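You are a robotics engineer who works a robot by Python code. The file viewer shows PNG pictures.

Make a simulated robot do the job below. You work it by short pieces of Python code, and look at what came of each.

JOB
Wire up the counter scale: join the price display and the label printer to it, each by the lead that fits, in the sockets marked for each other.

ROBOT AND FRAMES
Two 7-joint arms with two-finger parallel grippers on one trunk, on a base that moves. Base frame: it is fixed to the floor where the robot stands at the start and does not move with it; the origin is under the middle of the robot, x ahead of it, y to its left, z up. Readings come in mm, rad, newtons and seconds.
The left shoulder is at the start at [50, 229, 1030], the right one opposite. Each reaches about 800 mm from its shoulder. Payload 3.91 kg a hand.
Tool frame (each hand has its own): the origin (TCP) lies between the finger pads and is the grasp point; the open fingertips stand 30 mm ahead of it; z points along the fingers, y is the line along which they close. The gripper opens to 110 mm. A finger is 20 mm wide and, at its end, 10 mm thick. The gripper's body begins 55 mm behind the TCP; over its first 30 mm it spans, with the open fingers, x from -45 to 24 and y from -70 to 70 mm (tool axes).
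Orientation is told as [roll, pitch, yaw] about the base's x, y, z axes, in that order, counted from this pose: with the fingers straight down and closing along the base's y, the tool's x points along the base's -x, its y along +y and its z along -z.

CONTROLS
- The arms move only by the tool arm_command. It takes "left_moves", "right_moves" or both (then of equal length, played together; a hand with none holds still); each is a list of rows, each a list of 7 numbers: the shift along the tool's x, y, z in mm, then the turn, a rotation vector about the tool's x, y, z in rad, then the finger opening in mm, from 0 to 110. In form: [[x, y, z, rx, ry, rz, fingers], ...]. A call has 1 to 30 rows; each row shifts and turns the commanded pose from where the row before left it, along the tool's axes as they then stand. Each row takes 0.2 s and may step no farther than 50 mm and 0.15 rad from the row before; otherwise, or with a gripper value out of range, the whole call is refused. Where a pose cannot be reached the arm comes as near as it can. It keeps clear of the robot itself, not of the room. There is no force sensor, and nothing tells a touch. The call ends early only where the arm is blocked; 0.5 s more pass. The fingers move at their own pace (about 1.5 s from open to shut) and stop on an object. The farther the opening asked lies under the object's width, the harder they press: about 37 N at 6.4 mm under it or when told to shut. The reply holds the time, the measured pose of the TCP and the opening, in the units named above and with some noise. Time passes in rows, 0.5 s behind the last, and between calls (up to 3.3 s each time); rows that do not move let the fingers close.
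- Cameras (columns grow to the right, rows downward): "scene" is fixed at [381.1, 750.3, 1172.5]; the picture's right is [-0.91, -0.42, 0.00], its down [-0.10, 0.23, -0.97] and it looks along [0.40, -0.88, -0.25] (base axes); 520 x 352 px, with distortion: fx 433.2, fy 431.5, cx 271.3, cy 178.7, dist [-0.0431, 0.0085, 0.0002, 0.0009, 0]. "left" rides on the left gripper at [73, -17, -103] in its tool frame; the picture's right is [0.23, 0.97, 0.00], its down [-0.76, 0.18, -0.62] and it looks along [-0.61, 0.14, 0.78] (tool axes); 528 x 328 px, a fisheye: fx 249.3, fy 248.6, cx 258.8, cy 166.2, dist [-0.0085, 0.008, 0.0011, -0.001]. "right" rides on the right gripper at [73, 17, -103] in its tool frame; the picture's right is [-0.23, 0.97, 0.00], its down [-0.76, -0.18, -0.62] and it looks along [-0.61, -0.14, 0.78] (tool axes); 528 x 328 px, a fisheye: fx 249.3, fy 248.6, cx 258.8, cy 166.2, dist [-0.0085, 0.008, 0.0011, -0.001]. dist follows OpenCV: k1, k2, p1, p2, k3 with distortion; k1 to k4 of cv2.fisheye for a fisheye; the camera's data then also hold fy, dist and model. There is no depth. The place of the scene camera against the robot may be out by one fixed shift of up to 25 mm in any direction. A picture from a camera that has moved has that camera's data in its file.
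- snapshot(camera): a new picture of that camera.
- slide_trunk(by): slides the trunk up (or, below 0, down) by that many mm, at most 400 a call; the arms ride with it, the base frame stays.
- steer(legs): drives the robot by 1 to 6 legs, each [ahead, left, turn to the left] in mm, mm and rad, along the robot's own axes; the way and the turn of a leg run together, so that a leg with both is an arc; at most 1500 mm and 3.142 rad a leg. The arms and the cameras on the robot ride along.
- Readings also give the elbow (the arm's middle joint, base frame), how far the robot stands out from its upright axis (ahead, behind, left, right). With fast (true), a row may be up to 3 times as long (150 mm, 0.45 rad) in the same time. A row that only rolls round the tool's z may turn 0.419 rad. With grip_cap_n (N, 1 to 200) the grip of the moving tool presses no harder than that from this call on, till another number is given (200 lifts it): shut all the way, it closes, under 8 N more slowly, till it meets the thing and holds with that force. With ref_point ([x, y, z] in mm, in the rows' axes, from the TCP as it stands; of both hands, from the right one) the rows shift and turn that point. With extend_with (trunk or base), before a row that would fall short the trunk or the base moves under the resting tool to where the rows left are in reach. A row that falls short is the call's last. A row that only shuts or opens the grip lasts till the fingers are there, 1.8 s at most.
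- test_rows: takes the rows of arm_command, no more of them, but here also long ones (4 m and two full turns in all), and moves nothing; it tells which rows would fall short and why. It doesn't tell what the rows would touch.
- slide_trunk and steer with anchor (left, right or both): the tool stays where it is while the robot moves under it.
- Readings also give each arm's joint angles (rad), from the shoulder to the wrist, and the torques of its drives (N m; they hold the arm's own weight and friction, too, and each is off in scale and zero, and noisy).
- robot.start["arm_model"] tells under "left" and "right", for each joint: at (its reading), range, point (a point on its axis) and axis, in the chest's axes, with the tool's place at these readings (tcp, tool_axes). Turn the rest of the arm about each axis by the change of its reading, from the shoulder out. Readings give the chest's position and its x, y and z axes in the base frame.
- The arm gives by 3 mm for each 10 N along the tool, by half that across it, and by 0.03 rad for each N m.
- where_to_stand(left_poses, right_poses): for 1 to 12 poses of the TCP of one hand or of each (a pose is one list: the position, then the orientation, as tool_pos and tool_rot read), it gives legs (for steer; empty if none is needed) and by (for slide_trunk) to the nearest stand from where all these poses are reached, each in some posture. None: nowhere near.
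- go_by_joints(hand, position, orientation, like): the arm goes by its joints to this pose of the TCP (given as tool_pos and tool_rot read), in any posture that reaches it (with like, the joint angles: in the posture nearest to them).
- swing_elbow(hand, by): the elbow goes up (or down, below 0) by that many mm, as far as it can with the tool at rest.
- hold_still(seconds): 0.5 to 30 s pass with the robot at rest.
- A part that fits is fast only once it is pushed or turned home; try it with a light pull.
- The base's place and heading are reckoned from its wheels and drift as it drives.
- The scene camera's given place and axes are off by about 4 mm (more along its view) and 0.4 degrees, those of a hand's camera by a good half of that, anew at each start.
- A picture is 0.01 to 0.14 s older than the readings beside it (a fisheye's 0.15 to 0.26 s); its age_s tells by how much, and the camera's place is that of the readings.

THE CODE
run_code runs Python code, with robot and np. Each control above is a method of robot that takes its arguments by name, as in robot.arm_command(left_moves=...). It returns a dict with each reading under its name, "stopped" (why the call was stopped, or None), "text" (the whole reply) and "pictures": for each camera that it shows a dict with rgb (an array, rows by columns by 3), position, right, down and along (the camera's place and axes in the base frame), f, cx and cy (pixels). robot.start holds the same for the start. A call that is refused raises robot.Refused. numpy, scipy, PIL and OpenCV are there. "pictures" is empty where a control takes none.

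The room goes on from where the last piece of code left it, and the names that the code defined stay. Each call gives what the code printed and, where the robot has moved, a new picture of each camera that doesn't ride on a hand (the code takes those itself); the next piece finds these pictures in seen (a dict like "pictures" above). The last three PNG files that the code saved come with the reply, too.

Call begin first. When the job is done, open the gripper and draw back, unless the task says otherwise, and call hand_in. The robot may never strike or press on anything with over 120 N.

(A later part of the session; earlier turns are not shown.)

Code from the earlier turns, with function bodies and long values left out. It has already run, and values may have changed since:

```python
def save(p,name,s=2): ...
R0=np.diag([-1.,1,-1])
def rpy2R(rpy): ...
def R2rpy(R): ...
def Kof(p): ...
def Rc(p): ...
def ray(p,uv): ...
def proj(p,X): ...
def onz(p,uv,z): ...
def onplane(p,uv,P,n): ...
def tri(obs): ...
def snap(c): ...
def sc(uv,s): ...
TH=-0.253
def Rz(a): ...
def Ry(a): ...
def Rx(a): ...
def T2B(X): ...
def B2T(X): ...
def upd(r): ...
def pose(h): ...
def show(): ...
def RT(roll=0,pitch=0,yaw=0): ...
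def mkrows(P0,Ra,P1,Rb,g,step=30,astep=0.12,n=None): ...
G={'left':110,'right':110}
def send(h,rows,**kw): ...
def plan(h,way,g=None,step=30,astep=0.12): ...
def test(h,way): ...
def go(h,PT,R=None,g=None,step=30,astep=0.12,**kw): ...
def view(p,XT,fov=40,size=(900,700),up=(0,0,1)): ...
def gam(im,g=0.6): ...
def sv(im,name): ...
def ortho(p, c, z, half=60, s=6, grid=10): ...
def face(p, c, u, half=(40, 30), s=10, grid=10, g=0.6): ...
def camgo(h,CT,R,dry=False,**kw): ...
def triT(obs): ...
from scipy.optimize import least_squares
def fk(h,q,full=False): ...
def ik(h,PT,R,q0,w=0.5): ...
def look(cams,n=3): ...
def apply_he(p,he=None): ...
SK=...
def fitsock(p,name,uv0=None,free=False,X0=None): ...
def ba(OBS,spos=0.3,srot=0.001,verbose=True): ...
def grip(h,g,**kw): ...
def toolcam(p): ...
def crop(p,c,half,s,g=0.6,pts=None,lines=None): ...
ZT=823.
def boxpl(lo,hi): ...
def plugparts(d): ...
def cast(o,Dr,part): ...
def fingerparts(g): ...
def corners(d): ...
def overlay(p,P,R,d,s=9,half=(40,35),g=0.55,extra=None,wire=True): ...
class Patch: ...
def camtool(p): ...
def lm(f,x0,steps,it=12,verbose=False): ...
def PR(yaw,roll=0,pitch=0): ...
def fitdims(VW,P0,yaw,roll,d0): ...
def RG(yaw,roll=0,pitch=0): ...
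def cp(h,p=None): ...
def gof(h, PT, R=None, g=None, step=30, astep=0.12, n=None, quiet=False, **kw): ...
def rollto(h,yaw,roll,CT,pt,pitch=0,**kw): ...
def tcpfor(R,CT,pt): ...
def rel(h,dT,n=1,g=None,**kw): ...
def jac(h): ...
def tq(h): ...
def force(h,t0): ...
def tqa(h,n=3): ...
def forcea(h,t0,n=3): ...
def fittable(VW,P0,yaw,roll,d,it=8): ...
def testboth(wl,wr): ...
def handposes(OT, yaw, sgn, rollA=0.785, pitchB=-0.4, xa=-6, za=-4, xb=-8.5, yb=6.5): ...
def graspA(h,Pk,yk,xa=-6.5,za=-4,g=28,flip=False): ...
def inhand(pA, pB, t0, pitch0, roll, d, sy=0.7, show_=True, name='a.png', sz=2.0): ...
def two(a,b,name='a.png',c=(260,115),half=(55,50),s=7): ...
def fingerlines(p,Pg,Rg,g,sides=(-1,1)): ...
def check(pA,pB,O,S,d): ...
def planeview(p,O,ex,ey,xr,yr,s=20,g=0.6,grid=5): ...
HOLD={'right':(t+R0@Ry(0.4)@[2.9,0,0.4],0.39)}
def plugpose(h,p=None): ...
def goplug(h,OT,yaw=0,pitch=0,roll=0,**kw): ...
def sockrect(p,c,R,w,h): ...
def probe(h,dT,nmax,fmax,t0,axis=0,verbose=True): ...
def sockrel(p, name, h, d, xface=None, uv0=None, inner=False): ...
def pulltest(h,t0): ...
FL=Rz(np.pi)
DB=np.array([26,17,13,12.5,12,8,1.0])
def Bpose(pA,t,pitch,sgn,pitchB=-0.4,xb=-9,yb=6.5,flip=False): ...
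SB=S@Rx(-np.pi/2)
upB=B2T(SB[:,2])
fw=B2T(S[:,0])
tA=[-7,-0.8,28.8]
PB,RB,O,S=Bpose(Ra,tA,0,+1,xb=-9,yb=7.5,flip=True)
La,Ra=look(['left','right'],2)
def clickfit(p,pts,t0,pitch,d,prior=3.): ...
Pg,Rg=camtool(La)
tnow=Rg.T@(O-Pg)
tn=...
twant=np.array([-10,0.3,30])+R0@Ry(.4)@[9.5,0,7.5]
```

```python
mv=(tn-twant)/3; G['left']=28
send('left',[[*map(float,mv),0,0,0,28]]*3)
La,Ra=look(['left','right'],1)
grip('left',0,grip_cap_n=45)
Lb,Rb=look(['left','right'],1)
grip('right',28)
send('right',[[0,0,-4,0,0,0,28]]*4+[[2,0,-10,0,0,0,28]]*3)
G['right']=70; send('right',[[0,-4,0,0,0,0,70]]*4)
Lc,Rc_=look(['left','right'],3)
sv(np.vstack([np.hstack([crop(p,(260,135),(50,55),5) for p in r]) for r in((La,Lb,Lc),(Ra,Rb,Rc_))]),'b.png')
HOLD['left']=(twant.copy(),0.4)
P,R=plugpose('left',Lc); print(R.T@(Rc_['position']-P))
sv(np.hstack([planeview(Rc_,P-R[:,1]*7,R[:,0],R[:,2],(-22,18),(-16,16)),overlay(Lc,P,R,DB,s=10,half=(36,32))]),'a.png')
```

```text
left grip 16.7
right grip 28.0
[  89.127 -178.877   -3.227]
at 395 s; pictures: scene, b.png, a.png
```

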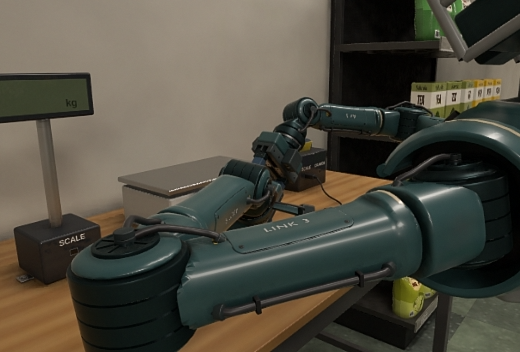

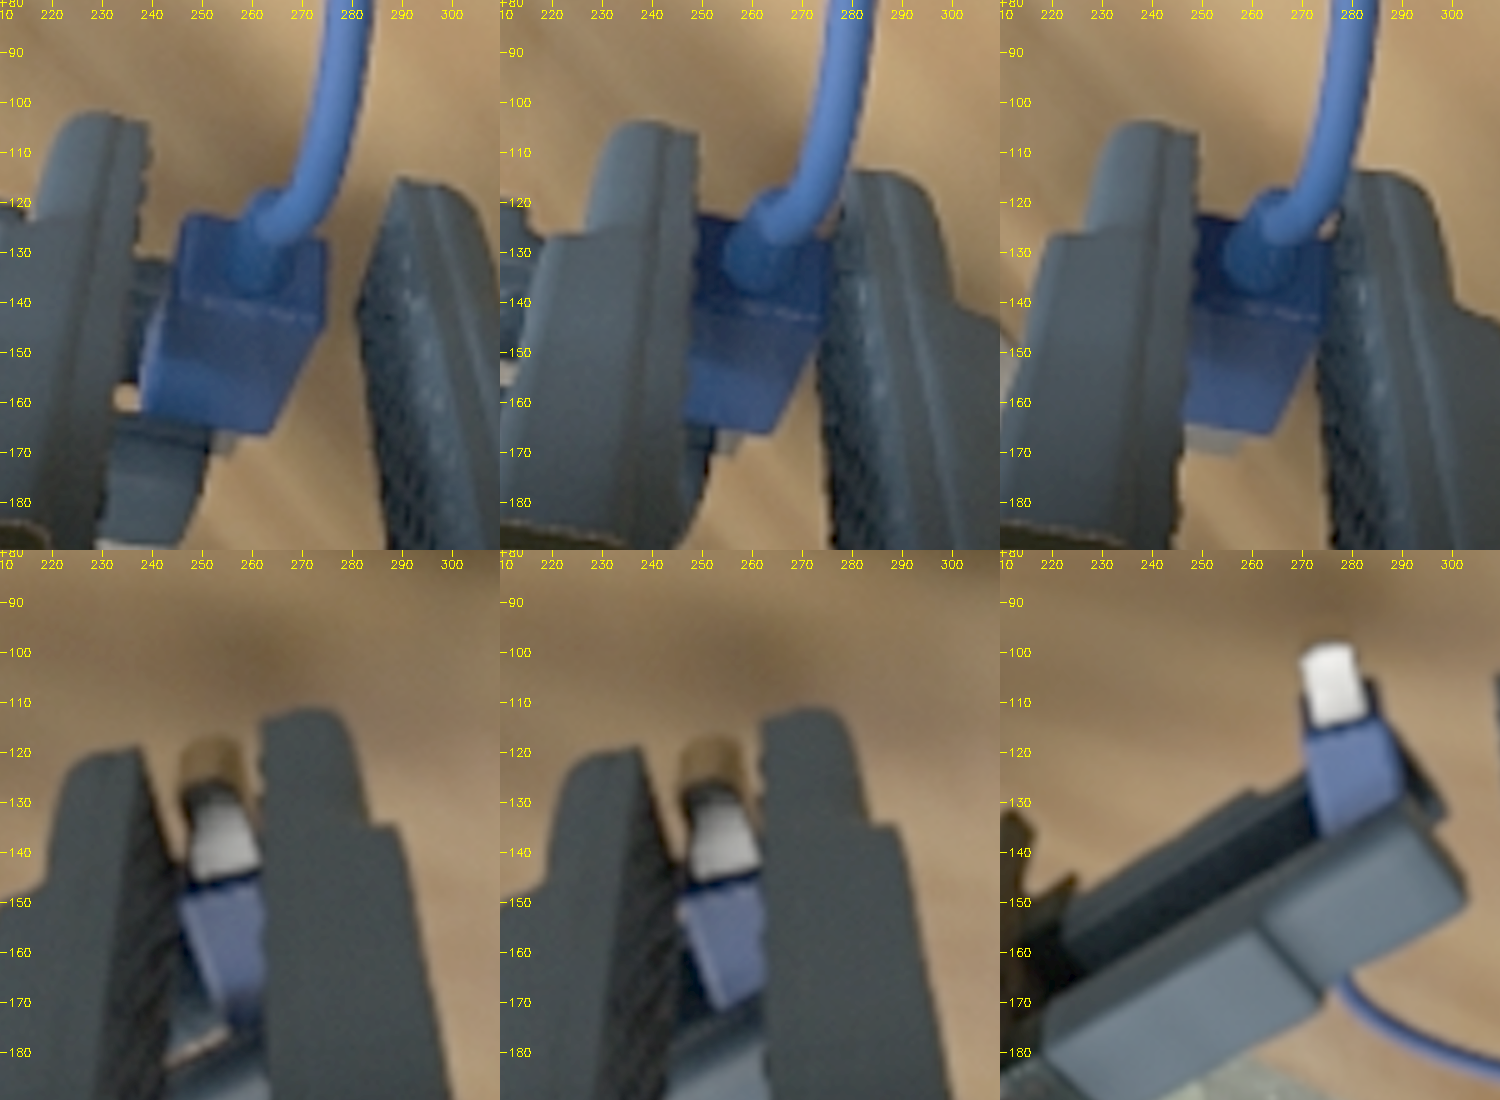

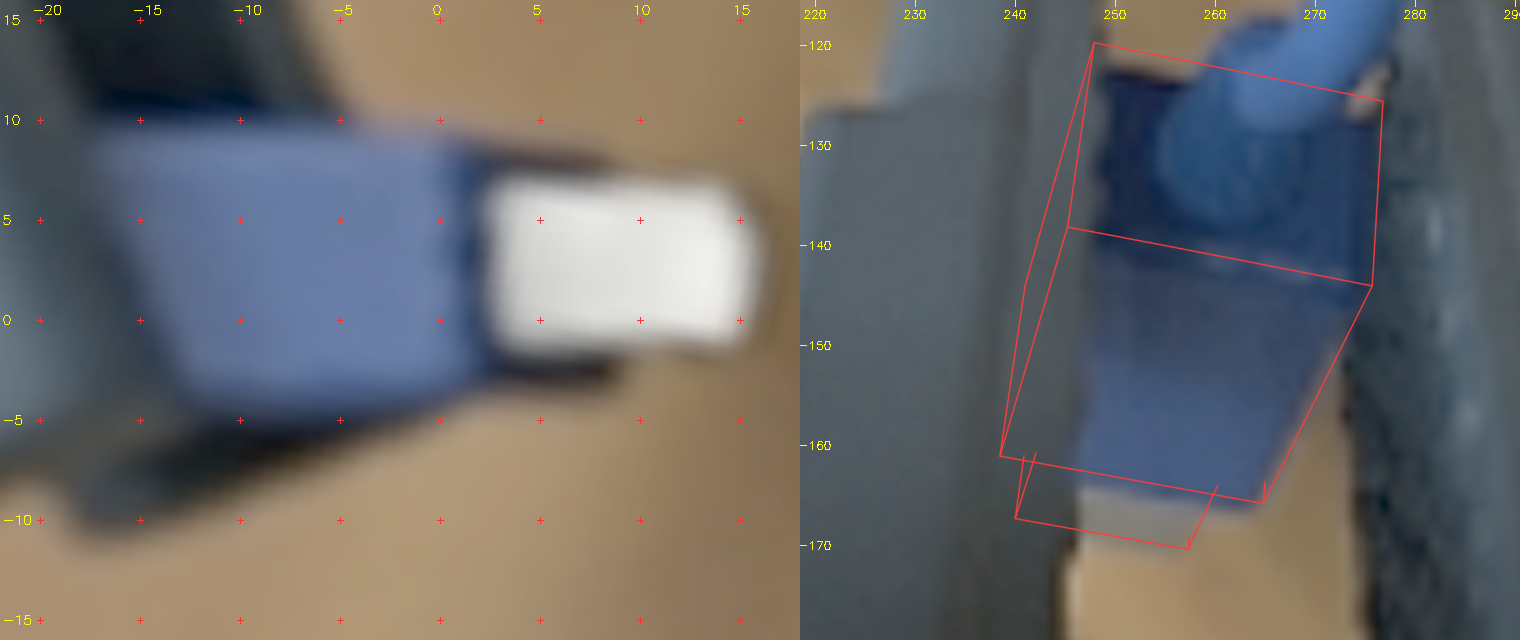

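```python
HOLD['left']=(twant+R0@Ry(.4)@[0.6,0,0.7],0.405)
send('right',[[0,0,-25,0,0,0,70]]*2)
gof('right',[700,60,980],RG(1.2)@FL,astep=0.12)
gof('right',[720,0,990],RG(0.3,0,-0.3))
goplug('left',[680,400,875],step=12,astep=0.08)
goplug('left',[720,490,875],step=12)
Ra=look('right',1); save(Ra,'right.png')
goplug('left',[835,490.5-5,865.5-10],step=12)
goplug('left',[862,490.5-5,865.5-10],step=6)
La=look('left',3); P,R=plugpose('left',La); print(B2T(P)); save(La,'left.png')
sv(np.hstack([overlay(La,P,R,DB,s=10,half=(36,44),g=0.5,extra=sockrect(La,T2B(SK['disp']),Rz(TH),14.3,10.3)),overlay(La,P,R,DB,s=10,half=(36,44),g=0.5,wire=False)]),'a.png'); show()
```

```text
right at [700.3  58.7 979.7] err [ 0.3 -1.3 -0.3] rot err [-0.002 -0.001  0.002] g 69.6
right at [720.6   0.8 989.5] err [ 0.6  0.8 -0.5] rot err [ 0.006 -0.003 -0.003] g 69.6
left at [649.5 400.1 893.4] err [0.6 0.4 3. ] rot err [ 0.002 -0.004  0.002] g 16.7
left at [689.4 490.3 889. ] err [ 0.4  0.6 -1.4] rot err [-0.005  0.003  0.003] g 16.7
left at [804.5 484.4 869.3] err [ 0.6 -0.8 -1.6] rot err [-0.001 -0.003 -0.001] g 16.7
left at [830.2 484.  870.6] err [-0.7 -1.2 -0.3] rot err [ 0.002 -0.002  0.001] g 16.7
[861.175 484.411 855.276]
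left T [829.3 485.9 871.8] rpyT [ 0.002 -0.407 -0.002] g 16.7 q [1.529, 0.986, -1.461, 1.538, -1.815, 1.3, -2.567] elb [ 489.  626. 1023.]
right T [720.7   1.1 990.5] rpyT [ 0.006 -0.301  0.295] g 69.6 q [1.78, 0.731, -1.367, 1.85, -1.545, 1.649, -2.311] elb [ 536. -271. 1086.]
base [249.2 149.    0. ] -0.255 chest z 1029.3 out [600.0, 295.0, 540.0, 486.0]
at 413 s; pictures: scene, right.png, left.png, a.png
```

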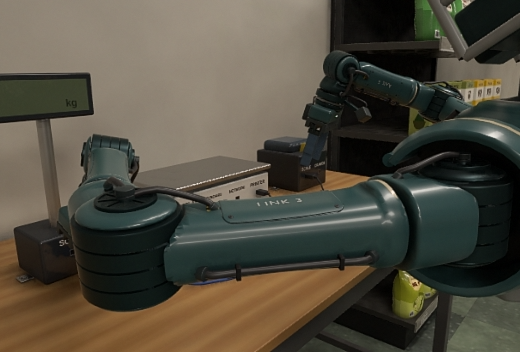

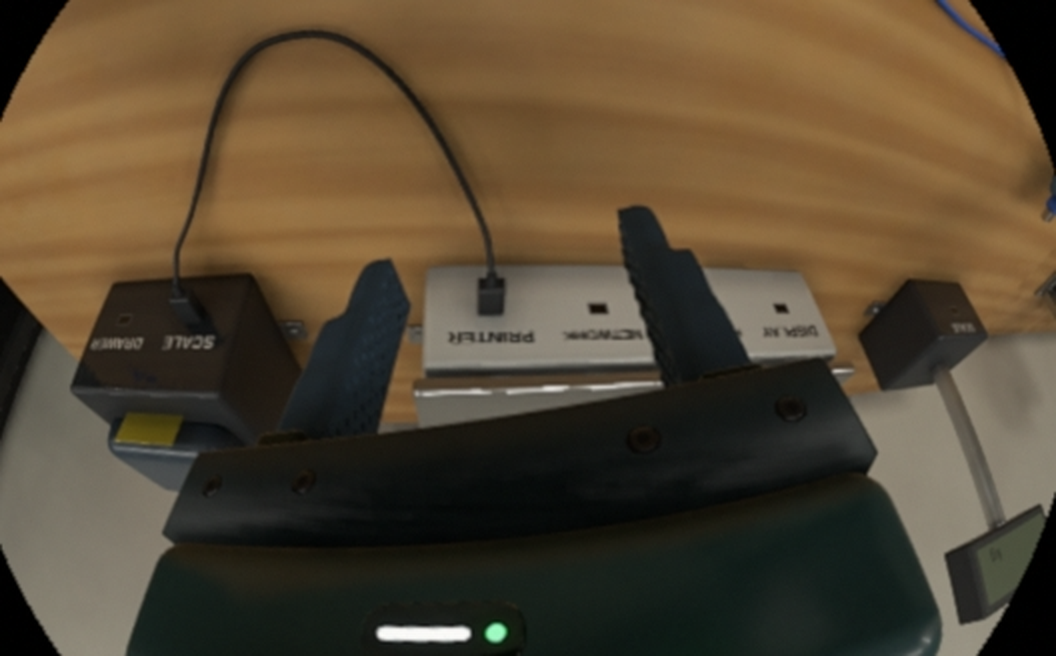

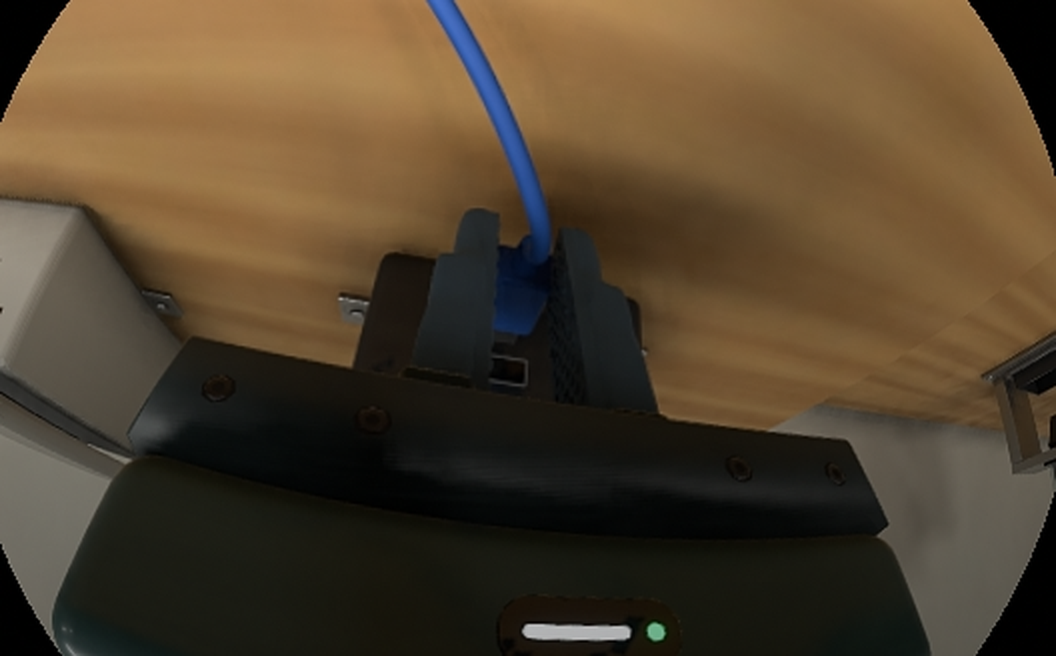

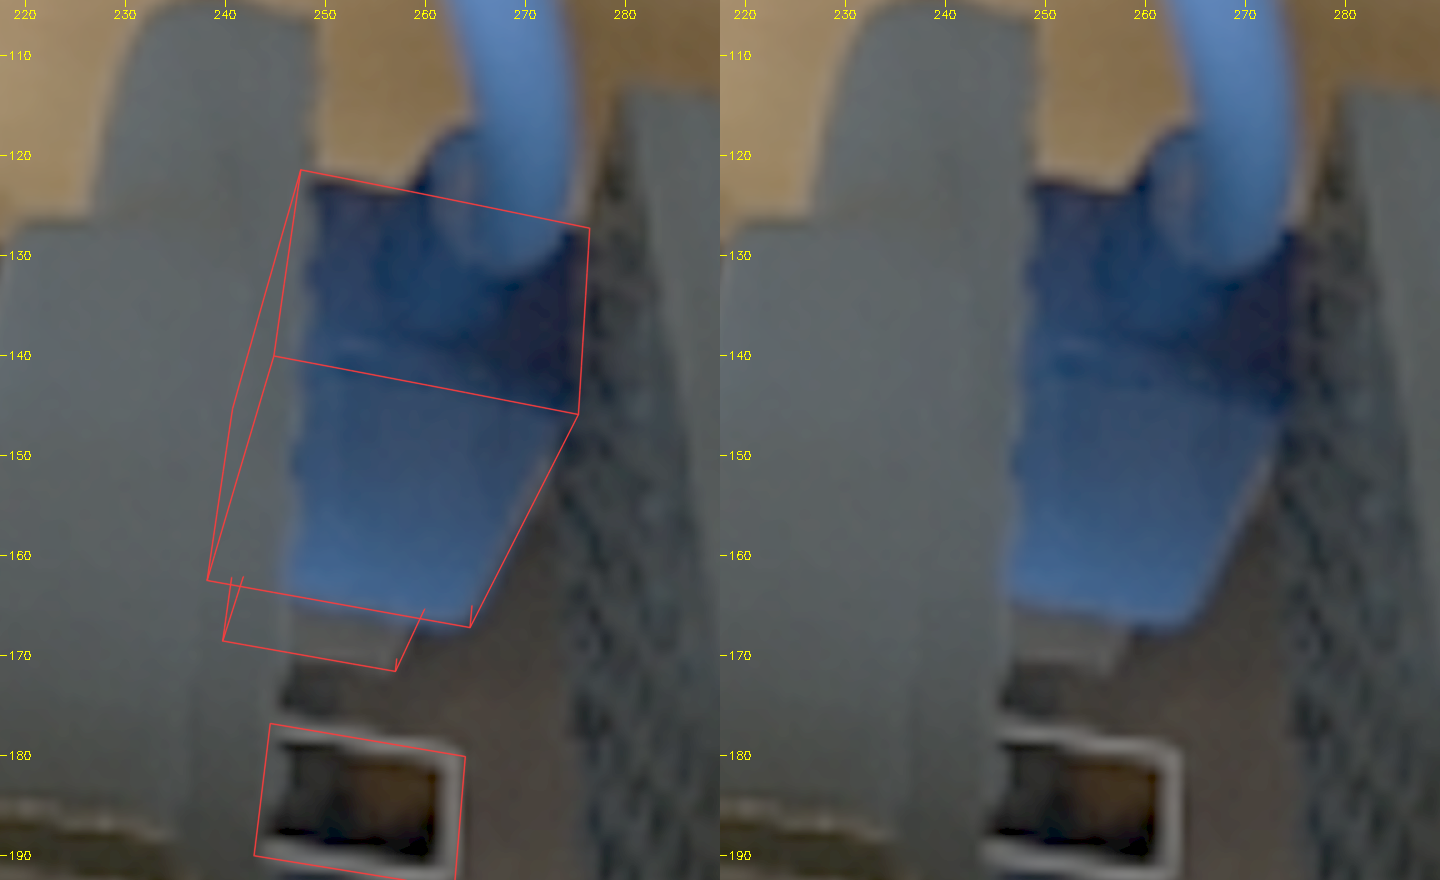

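```python
HOLD['left']=(HOLD['left'][0]+[0,-0.4,0]+R0@Ry(.4)@[0.2,0,0.25],0.405)
rel('left',[4,0,0],n=2); t0=tqa('left',4)
lg=probe('left',[1,0,0],9,3.5,t0)
La=look('left',3)
c,P,R=sockrel(La,'disp','left',DB)
sv(overlay(La,P,R,DB,s=11,half=(36,44),g=0.5,extra=sockrect(La,P+R@c,R,14.3,10.3)),'a.png')
```

```text
0 [866.8 484.6 856.6] [834.9 486.2 872.1] F [ 0.1 -0.2 -0.3]
1 [867.9 484.8 857.2] [836.1 486.4 870.8] F [-1.1  0.3  0.3]
2 [868.7 485.4 856. ] [836.3 484.9 871.9] F [-0.9  0.2 -0. ]
3 [868.8 485.4 855.9] [836.3 484.9 871.9] F [-0.7  0.1 -0.5]
4 [869.4 484.9 856.3] [836.4 484.9 872. ] F [-6.3  0.1  0.7]
socket in plug frame [12.5   5.72 10.1 ] fit 0.51 n 472 world [881.9 490.7 866.3] plug axis [ 1.    -0.001 -0.   ] [0.001 1.    0.   ]
at 422 s; pictures: scene, a.png
```

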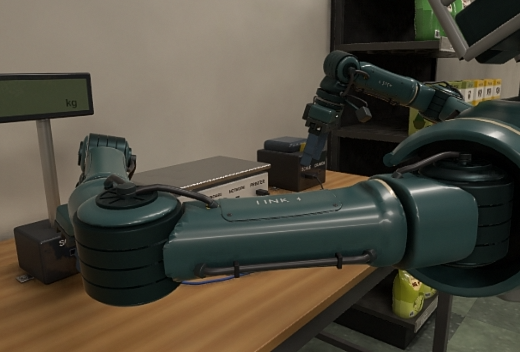

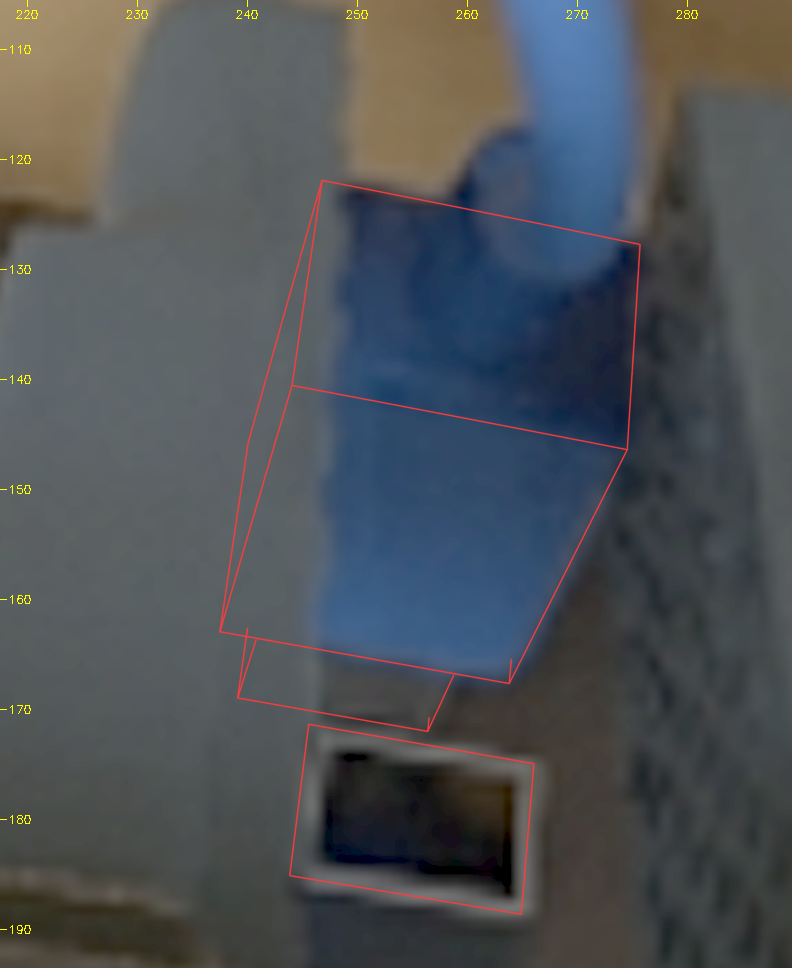

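```python
rel('left',[-4,0,0],n=2); rel('left',[0,5.6,10.0],n=3)
t0=tqa('left',4); La=look('left',1)
lg=probe('left',[1,0,0],14,13,t0)
Lb=look('left',2); sv(np.hstack([crop(p,(258,155),(36,40),10,0.5) for p in(La,Lb)]),'a.png')
```

```text
0 [867.5 489.8 866.4] [836.3 491.1 881.5] F [ 0.1  0.1 -0.1]
1 [869.1 491.5 865.3] [837.  491.5 881. ] F [-1.2  0.8  0.4]
2 [869.1 491.5 865.3] [837.  491.5 881. ] F [-0.2  0.3 -0.1]
3 [869.  490.3 865.2] [838.6 492.  880.9] F [-0.1 -0.  -0. ]
4 [870.5 490.2 866.1] [839.1 491.9 878.7] F [-1.4  1.1  0.3]
5 [871.1 490.8 865.2] [840.8 492.9 880.3] F [-3.3  1.4 -0. ]
6 [872.3 490.2 865.7] [841.5 492.  880.7] F [-3.7  1.5 -0.2]
7 [872.4 491.2 866.9] [840.4 491.8 880.4] F [-4.8  0.9 -0.1]
8 [874.3 491.3 865.2] [843.1 490.2 881. ] F [-3.2  0.8 -0.6]
9 [875.7 492.1 865.8] [843.6 490.4 881.1] F [-5.   0.3 -1.1]
10 [876.2 492.2 865.7] [844.3 491.8 879.8] F [-4.6  0.2 -0.6]
11 [876.3 491.  865.8] [845.8 492.  880.5] F [-7.1 -0.1 -0.3]
12 [876.6 491.2 866.5] [846.2 491.4 881.3] F [-8.3  0.9 -0.6]
13 [878.3 490.7 866.1] [846.7 491.5 881.3] F [-9.5  0.2 -0.6]
at 440 s; pictures: scene, a.png
```

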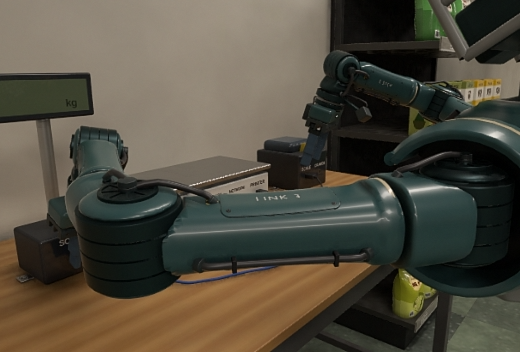

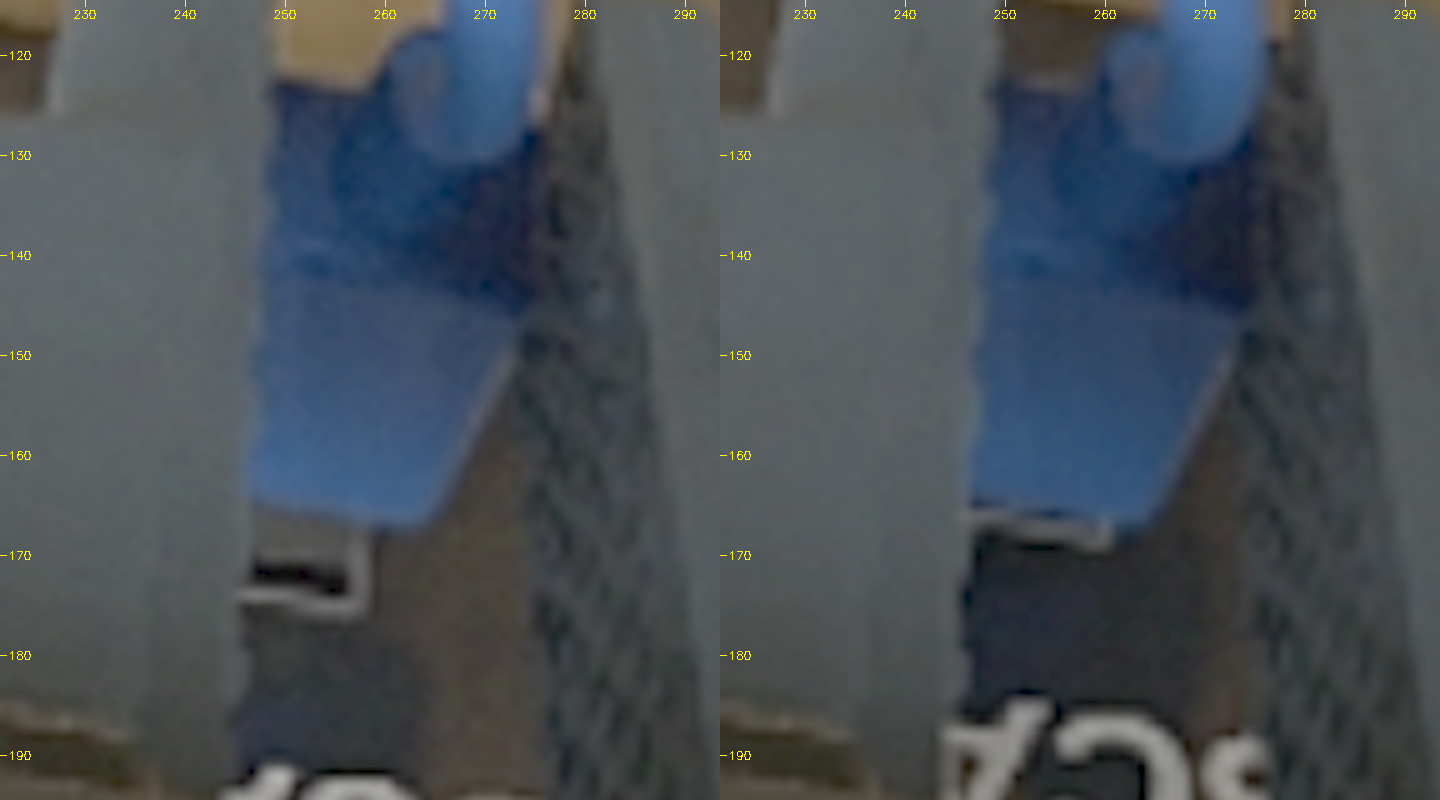

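```python
lg=probe('left',[1,0,0],16,21,t0)
Lb=look('left',2)
pulltest('left',t0)
Lc=look('left',2)
sv(np.hstack([crop(p,(258,155),(36,40),10,0.5) for p in(Lb,Lc)]),'a.png')
```

```text
0 [876.9 491.1 864.9] [845.8 491.7 880.3] F [-12.    0.8  -0.5]
1 [879.1 490.6 865.8] [849.3 491.5 880.2] F [-9.6  1.1 -0.3]
2 [879.7 490.7 865.5] [849.5 491.  880.2] F [-9.2  0.9 -0.5]
3 [881.9 491.6 865.7] [850.6 492.  882.1] F [-8.7  0.9 -0.8]
4 [881.1 490.8 866.3] [850.7 492.  882.3] F [-11.9   0.6  -1. ]
5 [881.7 490.5 865.4] [850.8 492.  882.4] F [-14.5   0.   -0.7]
6 [881.3 490.3 866.6] [850.8 491.9 882.5] F [-15.7   0.8  -0.7]
7 [881.8 490.9 866.8] [850.9 492.  882.6] F [-19.4   0.7  -0.7]
8 [881.8 490.9 866.8] [850.9 492.  882.5] F [-19.3   0.6   0.8]
9 [881.8 490.9 866.8] [850.9 492.  882.6] F [-22.   -0.    0.9]
pull [881.2 491.  865.8] [850.6 492.  882. ] [-4.1  0.8  0.3]
pull [881.4 490.5 866.2] [850.6 491.9 881.9] [-2.5  1.7  0.6]
pull [881.5 490.3 865.4] [850.5 492.  881.8] [0.2 0.8 1.3]
pull [881.5 490.3 865.7] [850.4 492.  881.7] [4.5 0.5 0.6]
at 459 s; pictures: scene, a.png
```

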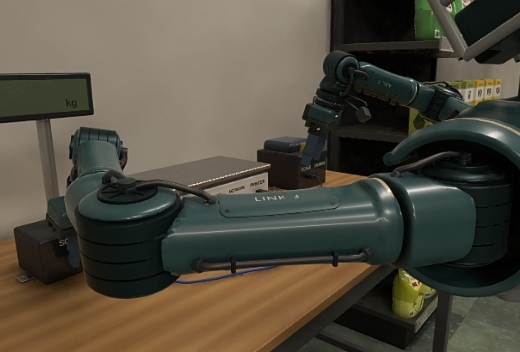

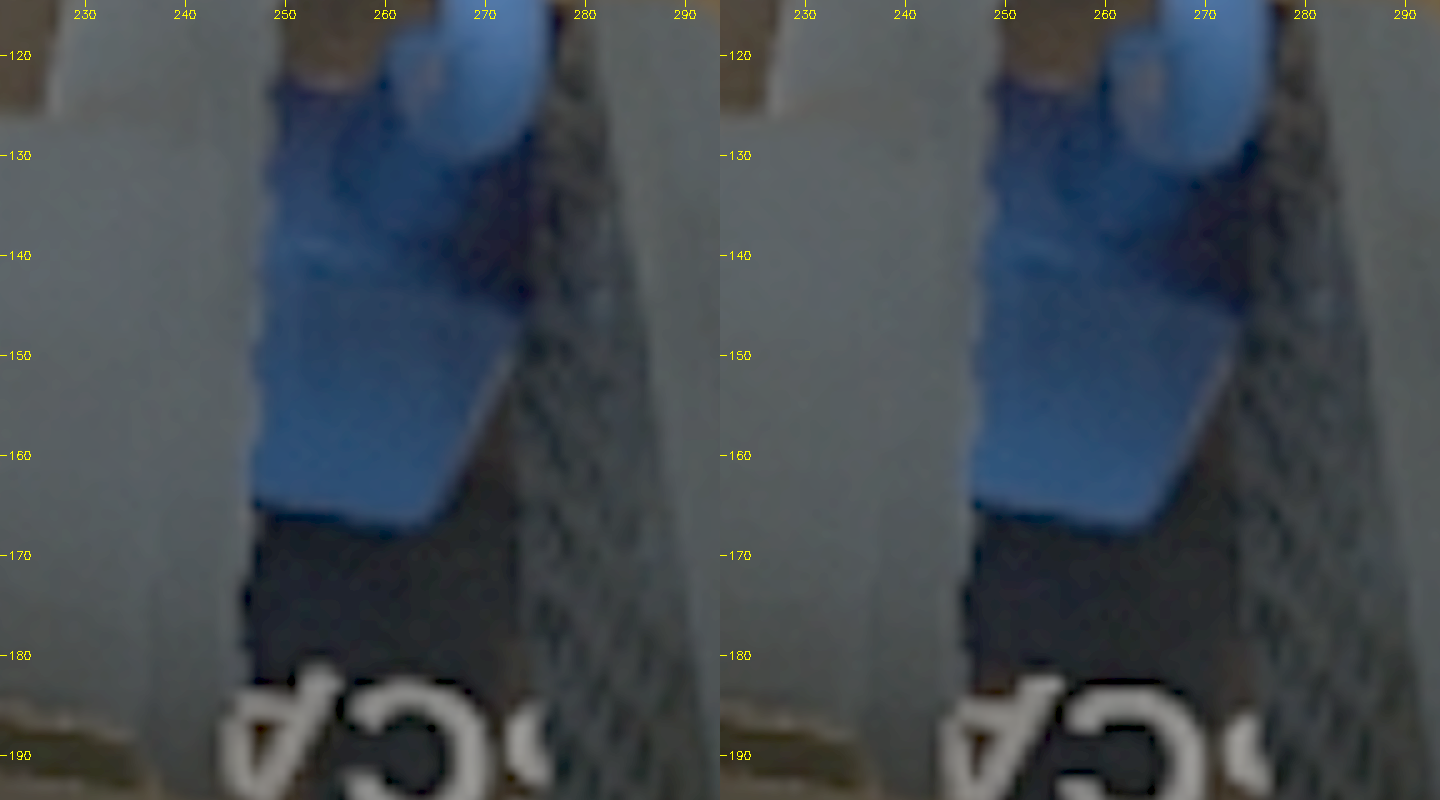

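```python
rel('left',[6.5,0,0],n=3); print(forcea('left',t0,2)); rel('left',[-4.7,0,0],n=3); print(forcea('left',t0,2))
grip('left',40)
rel('left',[-20,0,60],n=6)
gof('left',[740,400,990],RG(0,0,-0.2),g=110)
La=look('left',2); save(La,'left.png')
gof('right',[660,60,990],RG(0.2,0,-0.05),g=110)
Ra=look('right',2); save(Ra,'right.png')
```

```text
[-10.287   0.734   0.494]
[-0.708  2.101  2.028]
left grip 39.8
left at [739.2 400.7 990.1] err [-0.8  0.7  0.1] rot err [0.001 0.002 0.006] g 109.8
right at [662.   57.3 989.5] err [ 2.  -2.7 -0.5] rot err [ 0.005 -0.001 -0.001] g 109.6
at 468 s; pictures: scene, left.png, right.png
```

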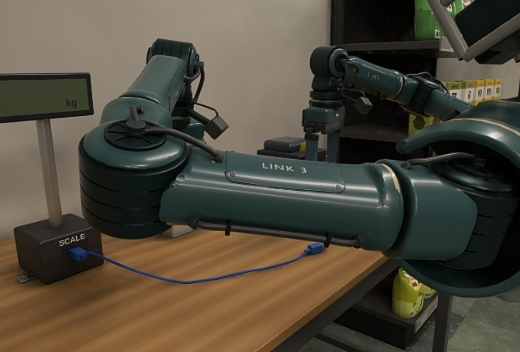

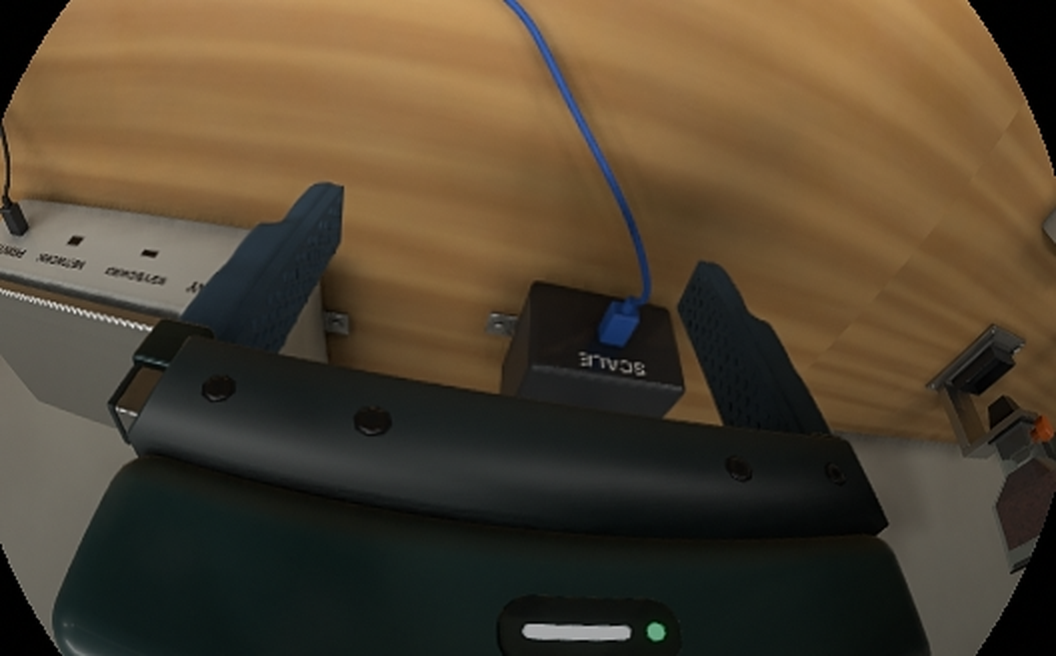

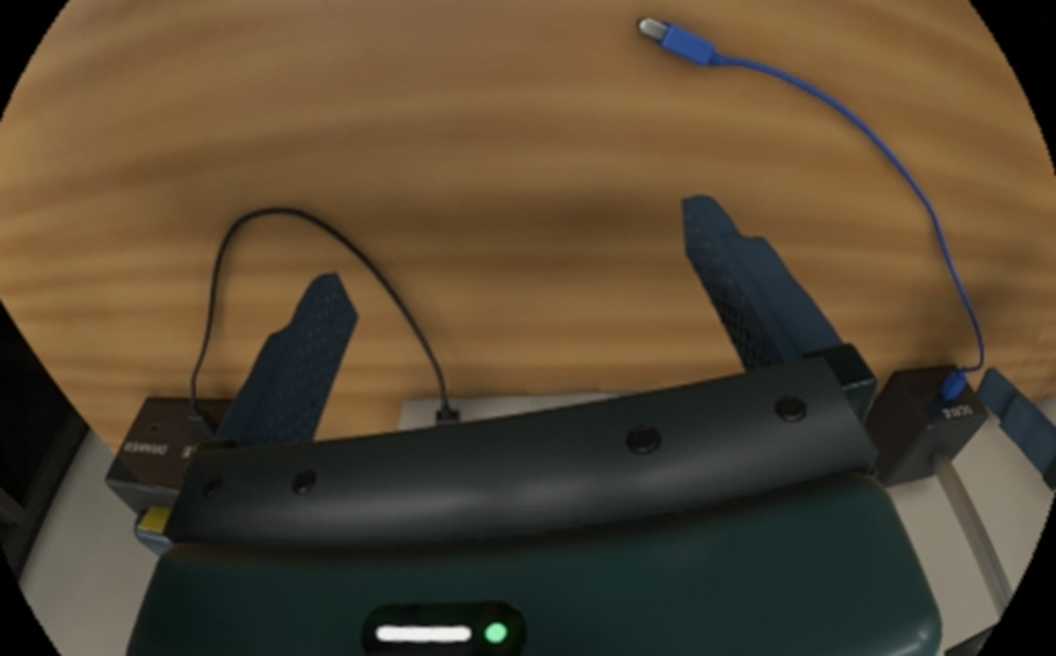

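```python
Pf=onz(Ra,sc([666,35],2),ZT+17); Pr=onz(Ra,sc([710,55],2),ZT+17); d=B2T(Pf-Pr); yb_=np.arctan2(d[1],d[0]); print(B2T(Pf),B2T(Pr),yb_)
Pb,yb_=fittable([Ra],Pf-[0,0,8.5],yb_,np.pi/2,DB)
gof('left',[720,480,990],RG(0,-0.2,-0.4),g=36)
test('right',[(B2T(Pb)+[0,0,70],RG(yb_)),(B2T(Pb)+[0,0,26],RG(yb_))])
gof('right',B2T(Pb)+[0,0,62],RG(yb_),g=32)
Rb=look('right',2)
Pb2,y2=fittable([Rb],Pb,yb_,np.pi/2,DB)
sv(np.hstack([overlay(Ra,Pb,PR(yb_,np.pi/2),DB),overlay(Rb,Pb2,PR(y2,np.pi/2),DB)]),'a.png'); show()
```

```text
[608.845 138.29  840.   ] [617.308 162.814 840.   ] -1.9030984192598661
plug [607.9 137.5 831.5] yaw -1.943 rms 2.6
left at [718.6 480.  991.7] err [-1.4  0.   1.7] rot err [ 0.002 -0.006 -0.002] g 40.7
every row is in reach
right at [605.5 139.5 893.1] err [-2.3  2.  -0.4] rot err [-0.009  0.003 -0.001] g 32.3
plug [607.1 142.3 831.5] yaw -1.917 rms 3.2
left T [718.3 481.  990. ] rpyT [-0.213 -0.394  0.083] g 36.3 q [1.691, 1.26, -1.269, 1.874, -1.499, 1.52, -2.459] elb [ 412.  665. 1046.]
right T [606.8 139.3 894.4] rpyT [ 0.002 -0.01  -1.939] g 32.3 q [1.857, 0.318, -1.674, 1.922, -1.316, 1.478, 0.37] elb [ 584. -159. 1110.]
base [249.2 149.    0. ] -0.255 chest z 1026.6 out [489.0, 295.0, 583.0, 360.0]
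at 474 s; pictures: scene, a.png
```

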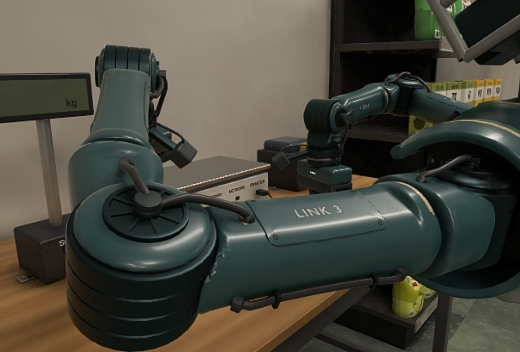

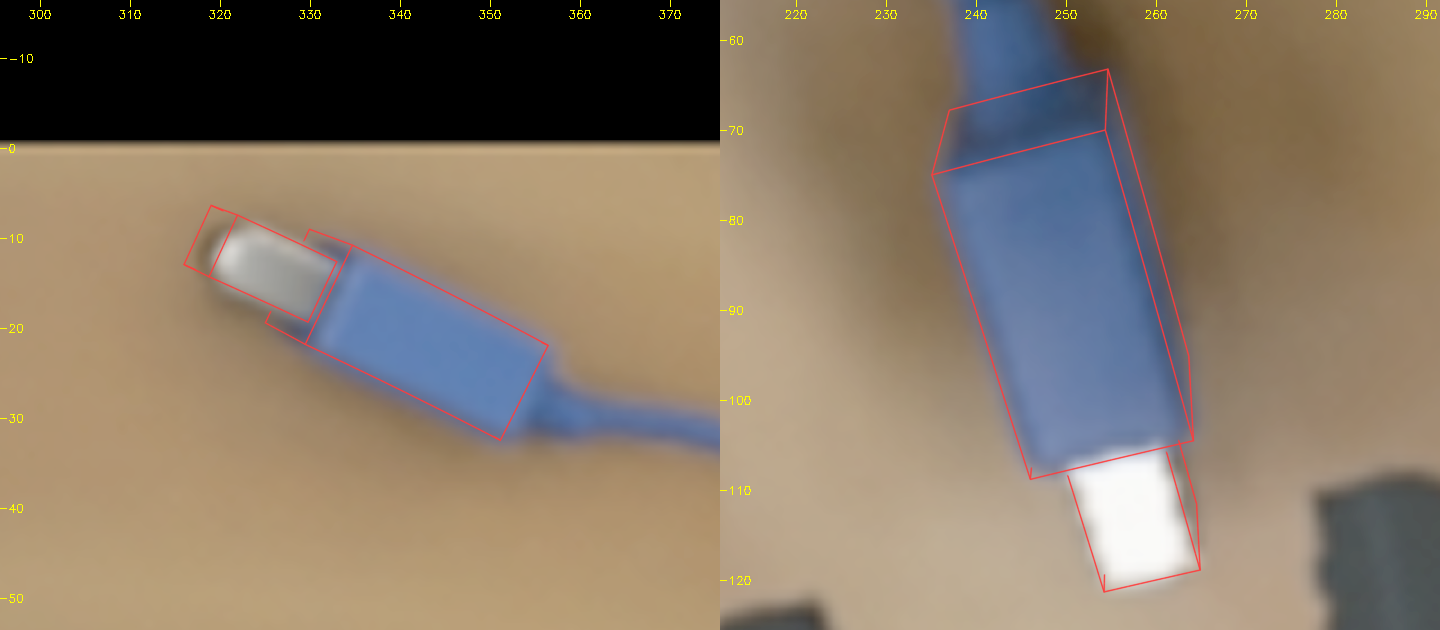

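```python
Pb=T2B([607.3,141,831.5]); yb_=-1.92
PA,RA=graspA('right',Pb,yb_,xa=-6.5,za=-4,g=30)
Ra=look('right',2)
Pb2,y2=fittable([Ra],Pb,yb_,np.pi/2,DB)
Pg,Rg=camtool(Ra); print('in tool',Rg.T@(Pb2-Pg),B2T(pose('right')[0]))
sv(overlay(Ra,Pb2,PR(y2,np.pi/2),DB,half=(50,40)),'a.png')
```

```text
right at [606.  136.3 880.4] err [-0.2 -1.5  0.9] rot err [ 0.004 -0.001  0.002] g 29.9
right at [606.1 137.6 862.9] err [ 0.  -0.1  0.4] rot err [0.    0.001 0.002] g 29.9
right at [608.3 139.2 857. ] err [ 2.2  1.4 -0.5] rot err [ 0.002 -0.     0.   ] g 29.9
plug [607.7 141.9 831.5] yaw -1.924 rms 3.8
in tool [ 2.318 -1.465 25.724] [607.651 138.2   856.9  ]
at 478 s; pictures: scene, a.png
```

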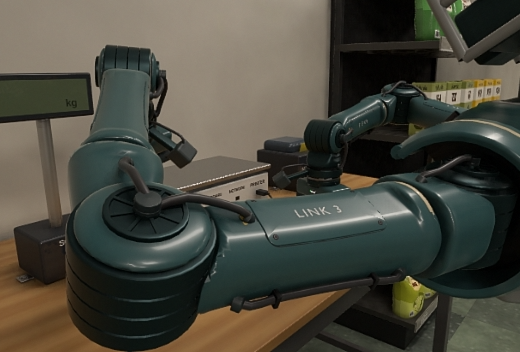

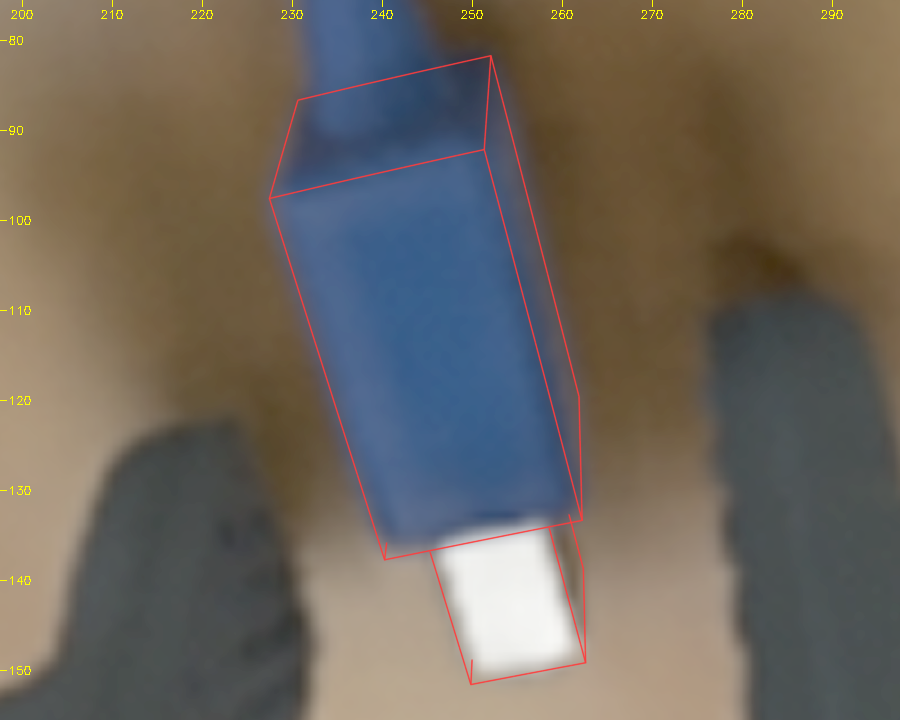

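```python
send('right',[[0,-1,0,0,0,0,30]])
grip('right',0,grip_cap_n=25)
rel('right',[6,10,25],n=4)
gof('right',[660,200,895],RG(-1.2),step=10,astep=0.1)
gof('right',[715,245,900],RG(0),step=10,astep=0.1)
PA,RA,PB,RB=handposes([720,250,880],0,+1)
gof('right',PA,RA,step=10,astep=0.08)
Ra=look('right',2)
tA=[1.5,-0.7,27.5]
PB,RB,O,S=Bpose(Ra,tA,0,+1,xb=-9.5,yb=7.5)
SB=S@Rx(-np.pi/2); upB=B2T(SB[:,2]); fw=B2T(S[:,0])
test('left',[(PB+upB*100-fw*20,RB),(PB+upB*45-fw*5,RB),(PB,RB)])
gof('left',PB+upB*100-fw*20,RB,g=34)
gof('left',PB+upB*48-fw*5,RB,step=15)
La,Ra=look(['left','right'],2)
save(La,'left.png'); save(Ra,'right.png'); check(Ra,La,O,S,DB); show()
```

```text
right grip 13.1
right at [658.  200.  895.7] err [-2.  -0.   0.7] rot err [-0.001 -0.003  0.005] g 13.1
right at [716.4 245.1 899.5] err [ 1.4  0.1 -0.5] rot err [ 0.001 -0.    -0.002] g 13.1
right at [725.3 231.2 898.6] err [ 1.3 -0.4  0.2] rot err [-0.002  0.002 -0.003] g 13.1
every row is in reach
left at [676.5 333.9 961. ] err [2.8 1.4 0.2] rot err [-0.003  0.004  0.001] g 33.7
left at [689.4 295.5 924.9] err [ 0.9 -0.1  0.9] rot err [ 0.003 -0.003  0.001] g 33.7
left T [688.9 296.1 924.1] rpyT [-0.823 -0.28   0.288] g 33.7 q [1.421, 1.187, -1.34, 2.182, -1.522, 0.819, -2.0] elb [ 435.  657. 1016.]
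right T [725.  230.7 898.8] rpyT [0.781 0.003 0.   ] g 13.1 q [1.389, 0.353, -1.321, 1.569, -1.422, 1.035, -2.025] elb [ 592. -166.  983.]
base [249.2 149.    0. ] -0.255 chest z 1031.1 out [521.0, 295.0, 574.0, 383.0]
at 492 s; pictures: scene, left.png, right.png, a.png
```

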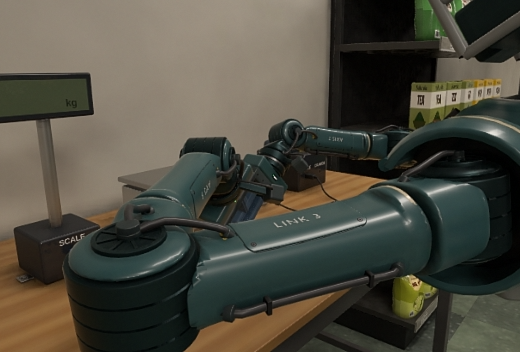

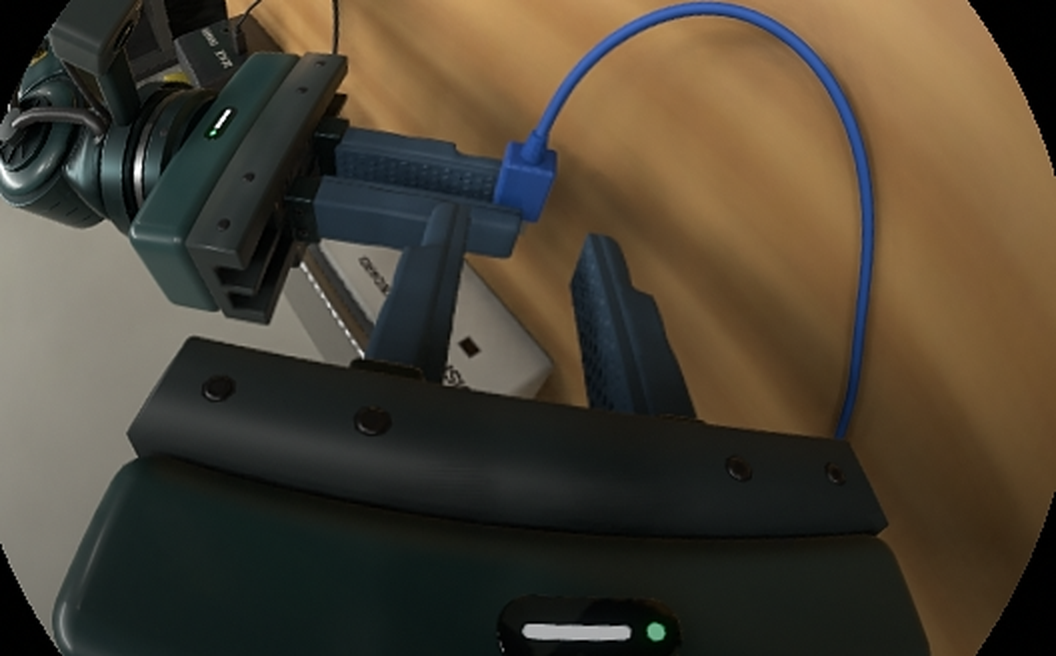

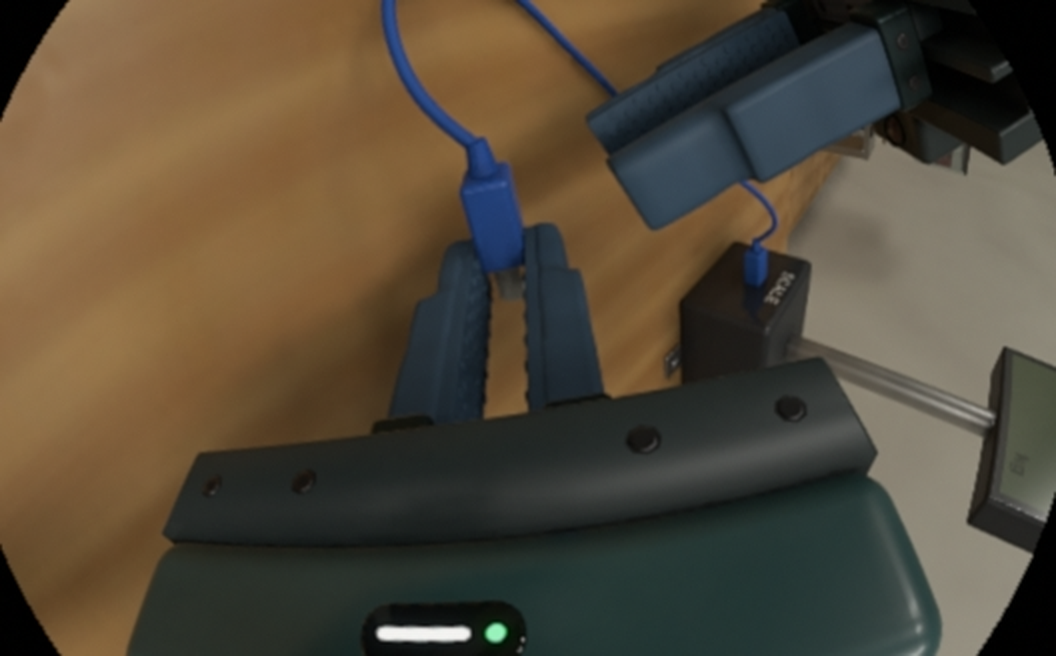

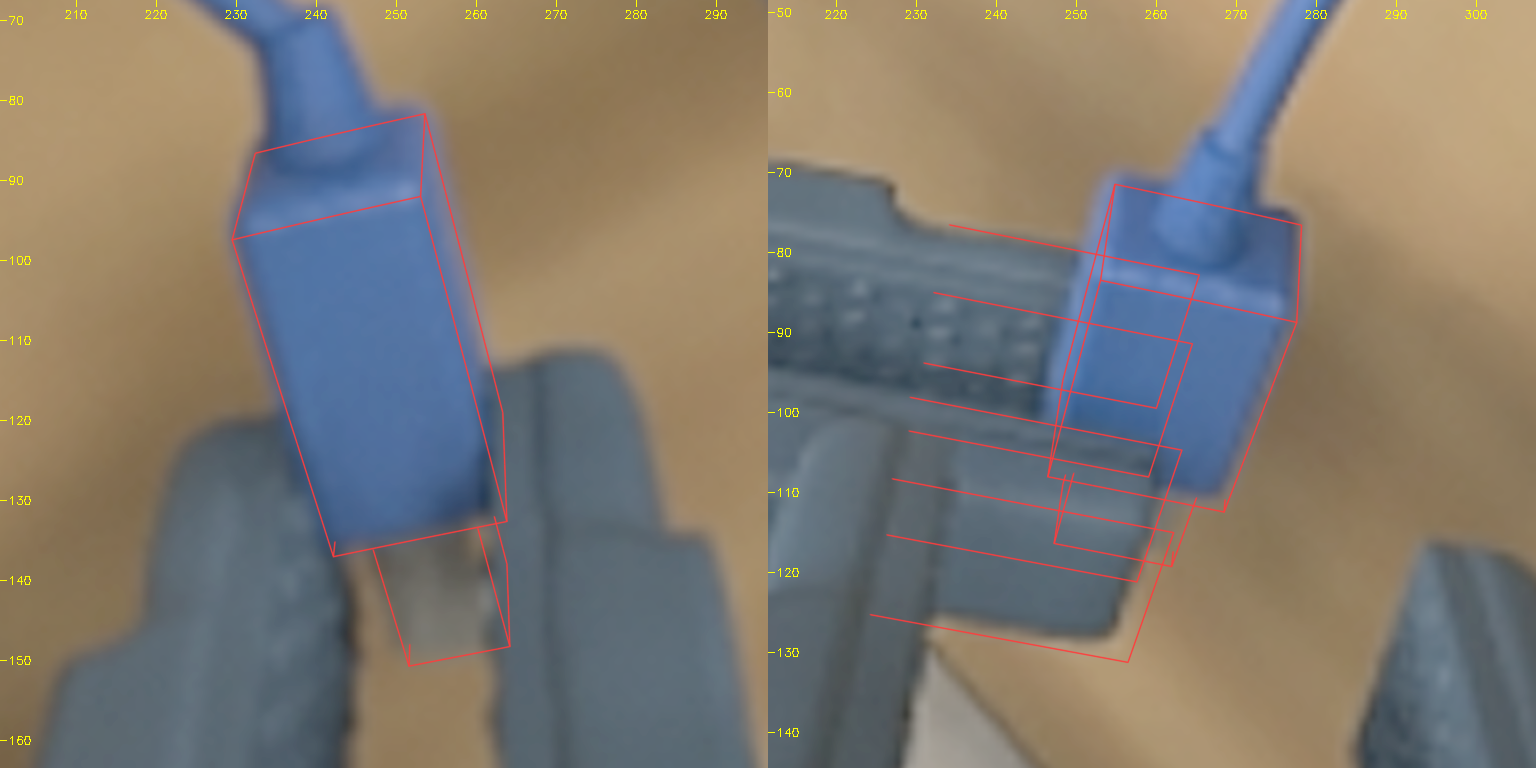

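```python
gof('left',PB+upB*22-fw*4,RB,step=8)
gof('left',PB+upB*7-fw*3,RB,step=4)
La,Ra=look(['left','right'],2); check(Ra,La,O,S,DB)
sv(crop(La,(260,135),(36,40),12),'b.png')
```

```text
left at [688.1 276.1 904.7] err [-1.3 -1.1 -1. ] rot err [-0.002  0.003  0.   ] g 33.7
left at [691.4 267.4 894. ] err [ 1.   0.8 -1.2] rot err [ 0.     0.004 -0.   ] g 33.7
at 496 s; pictures: scene, a.png, b.png
```

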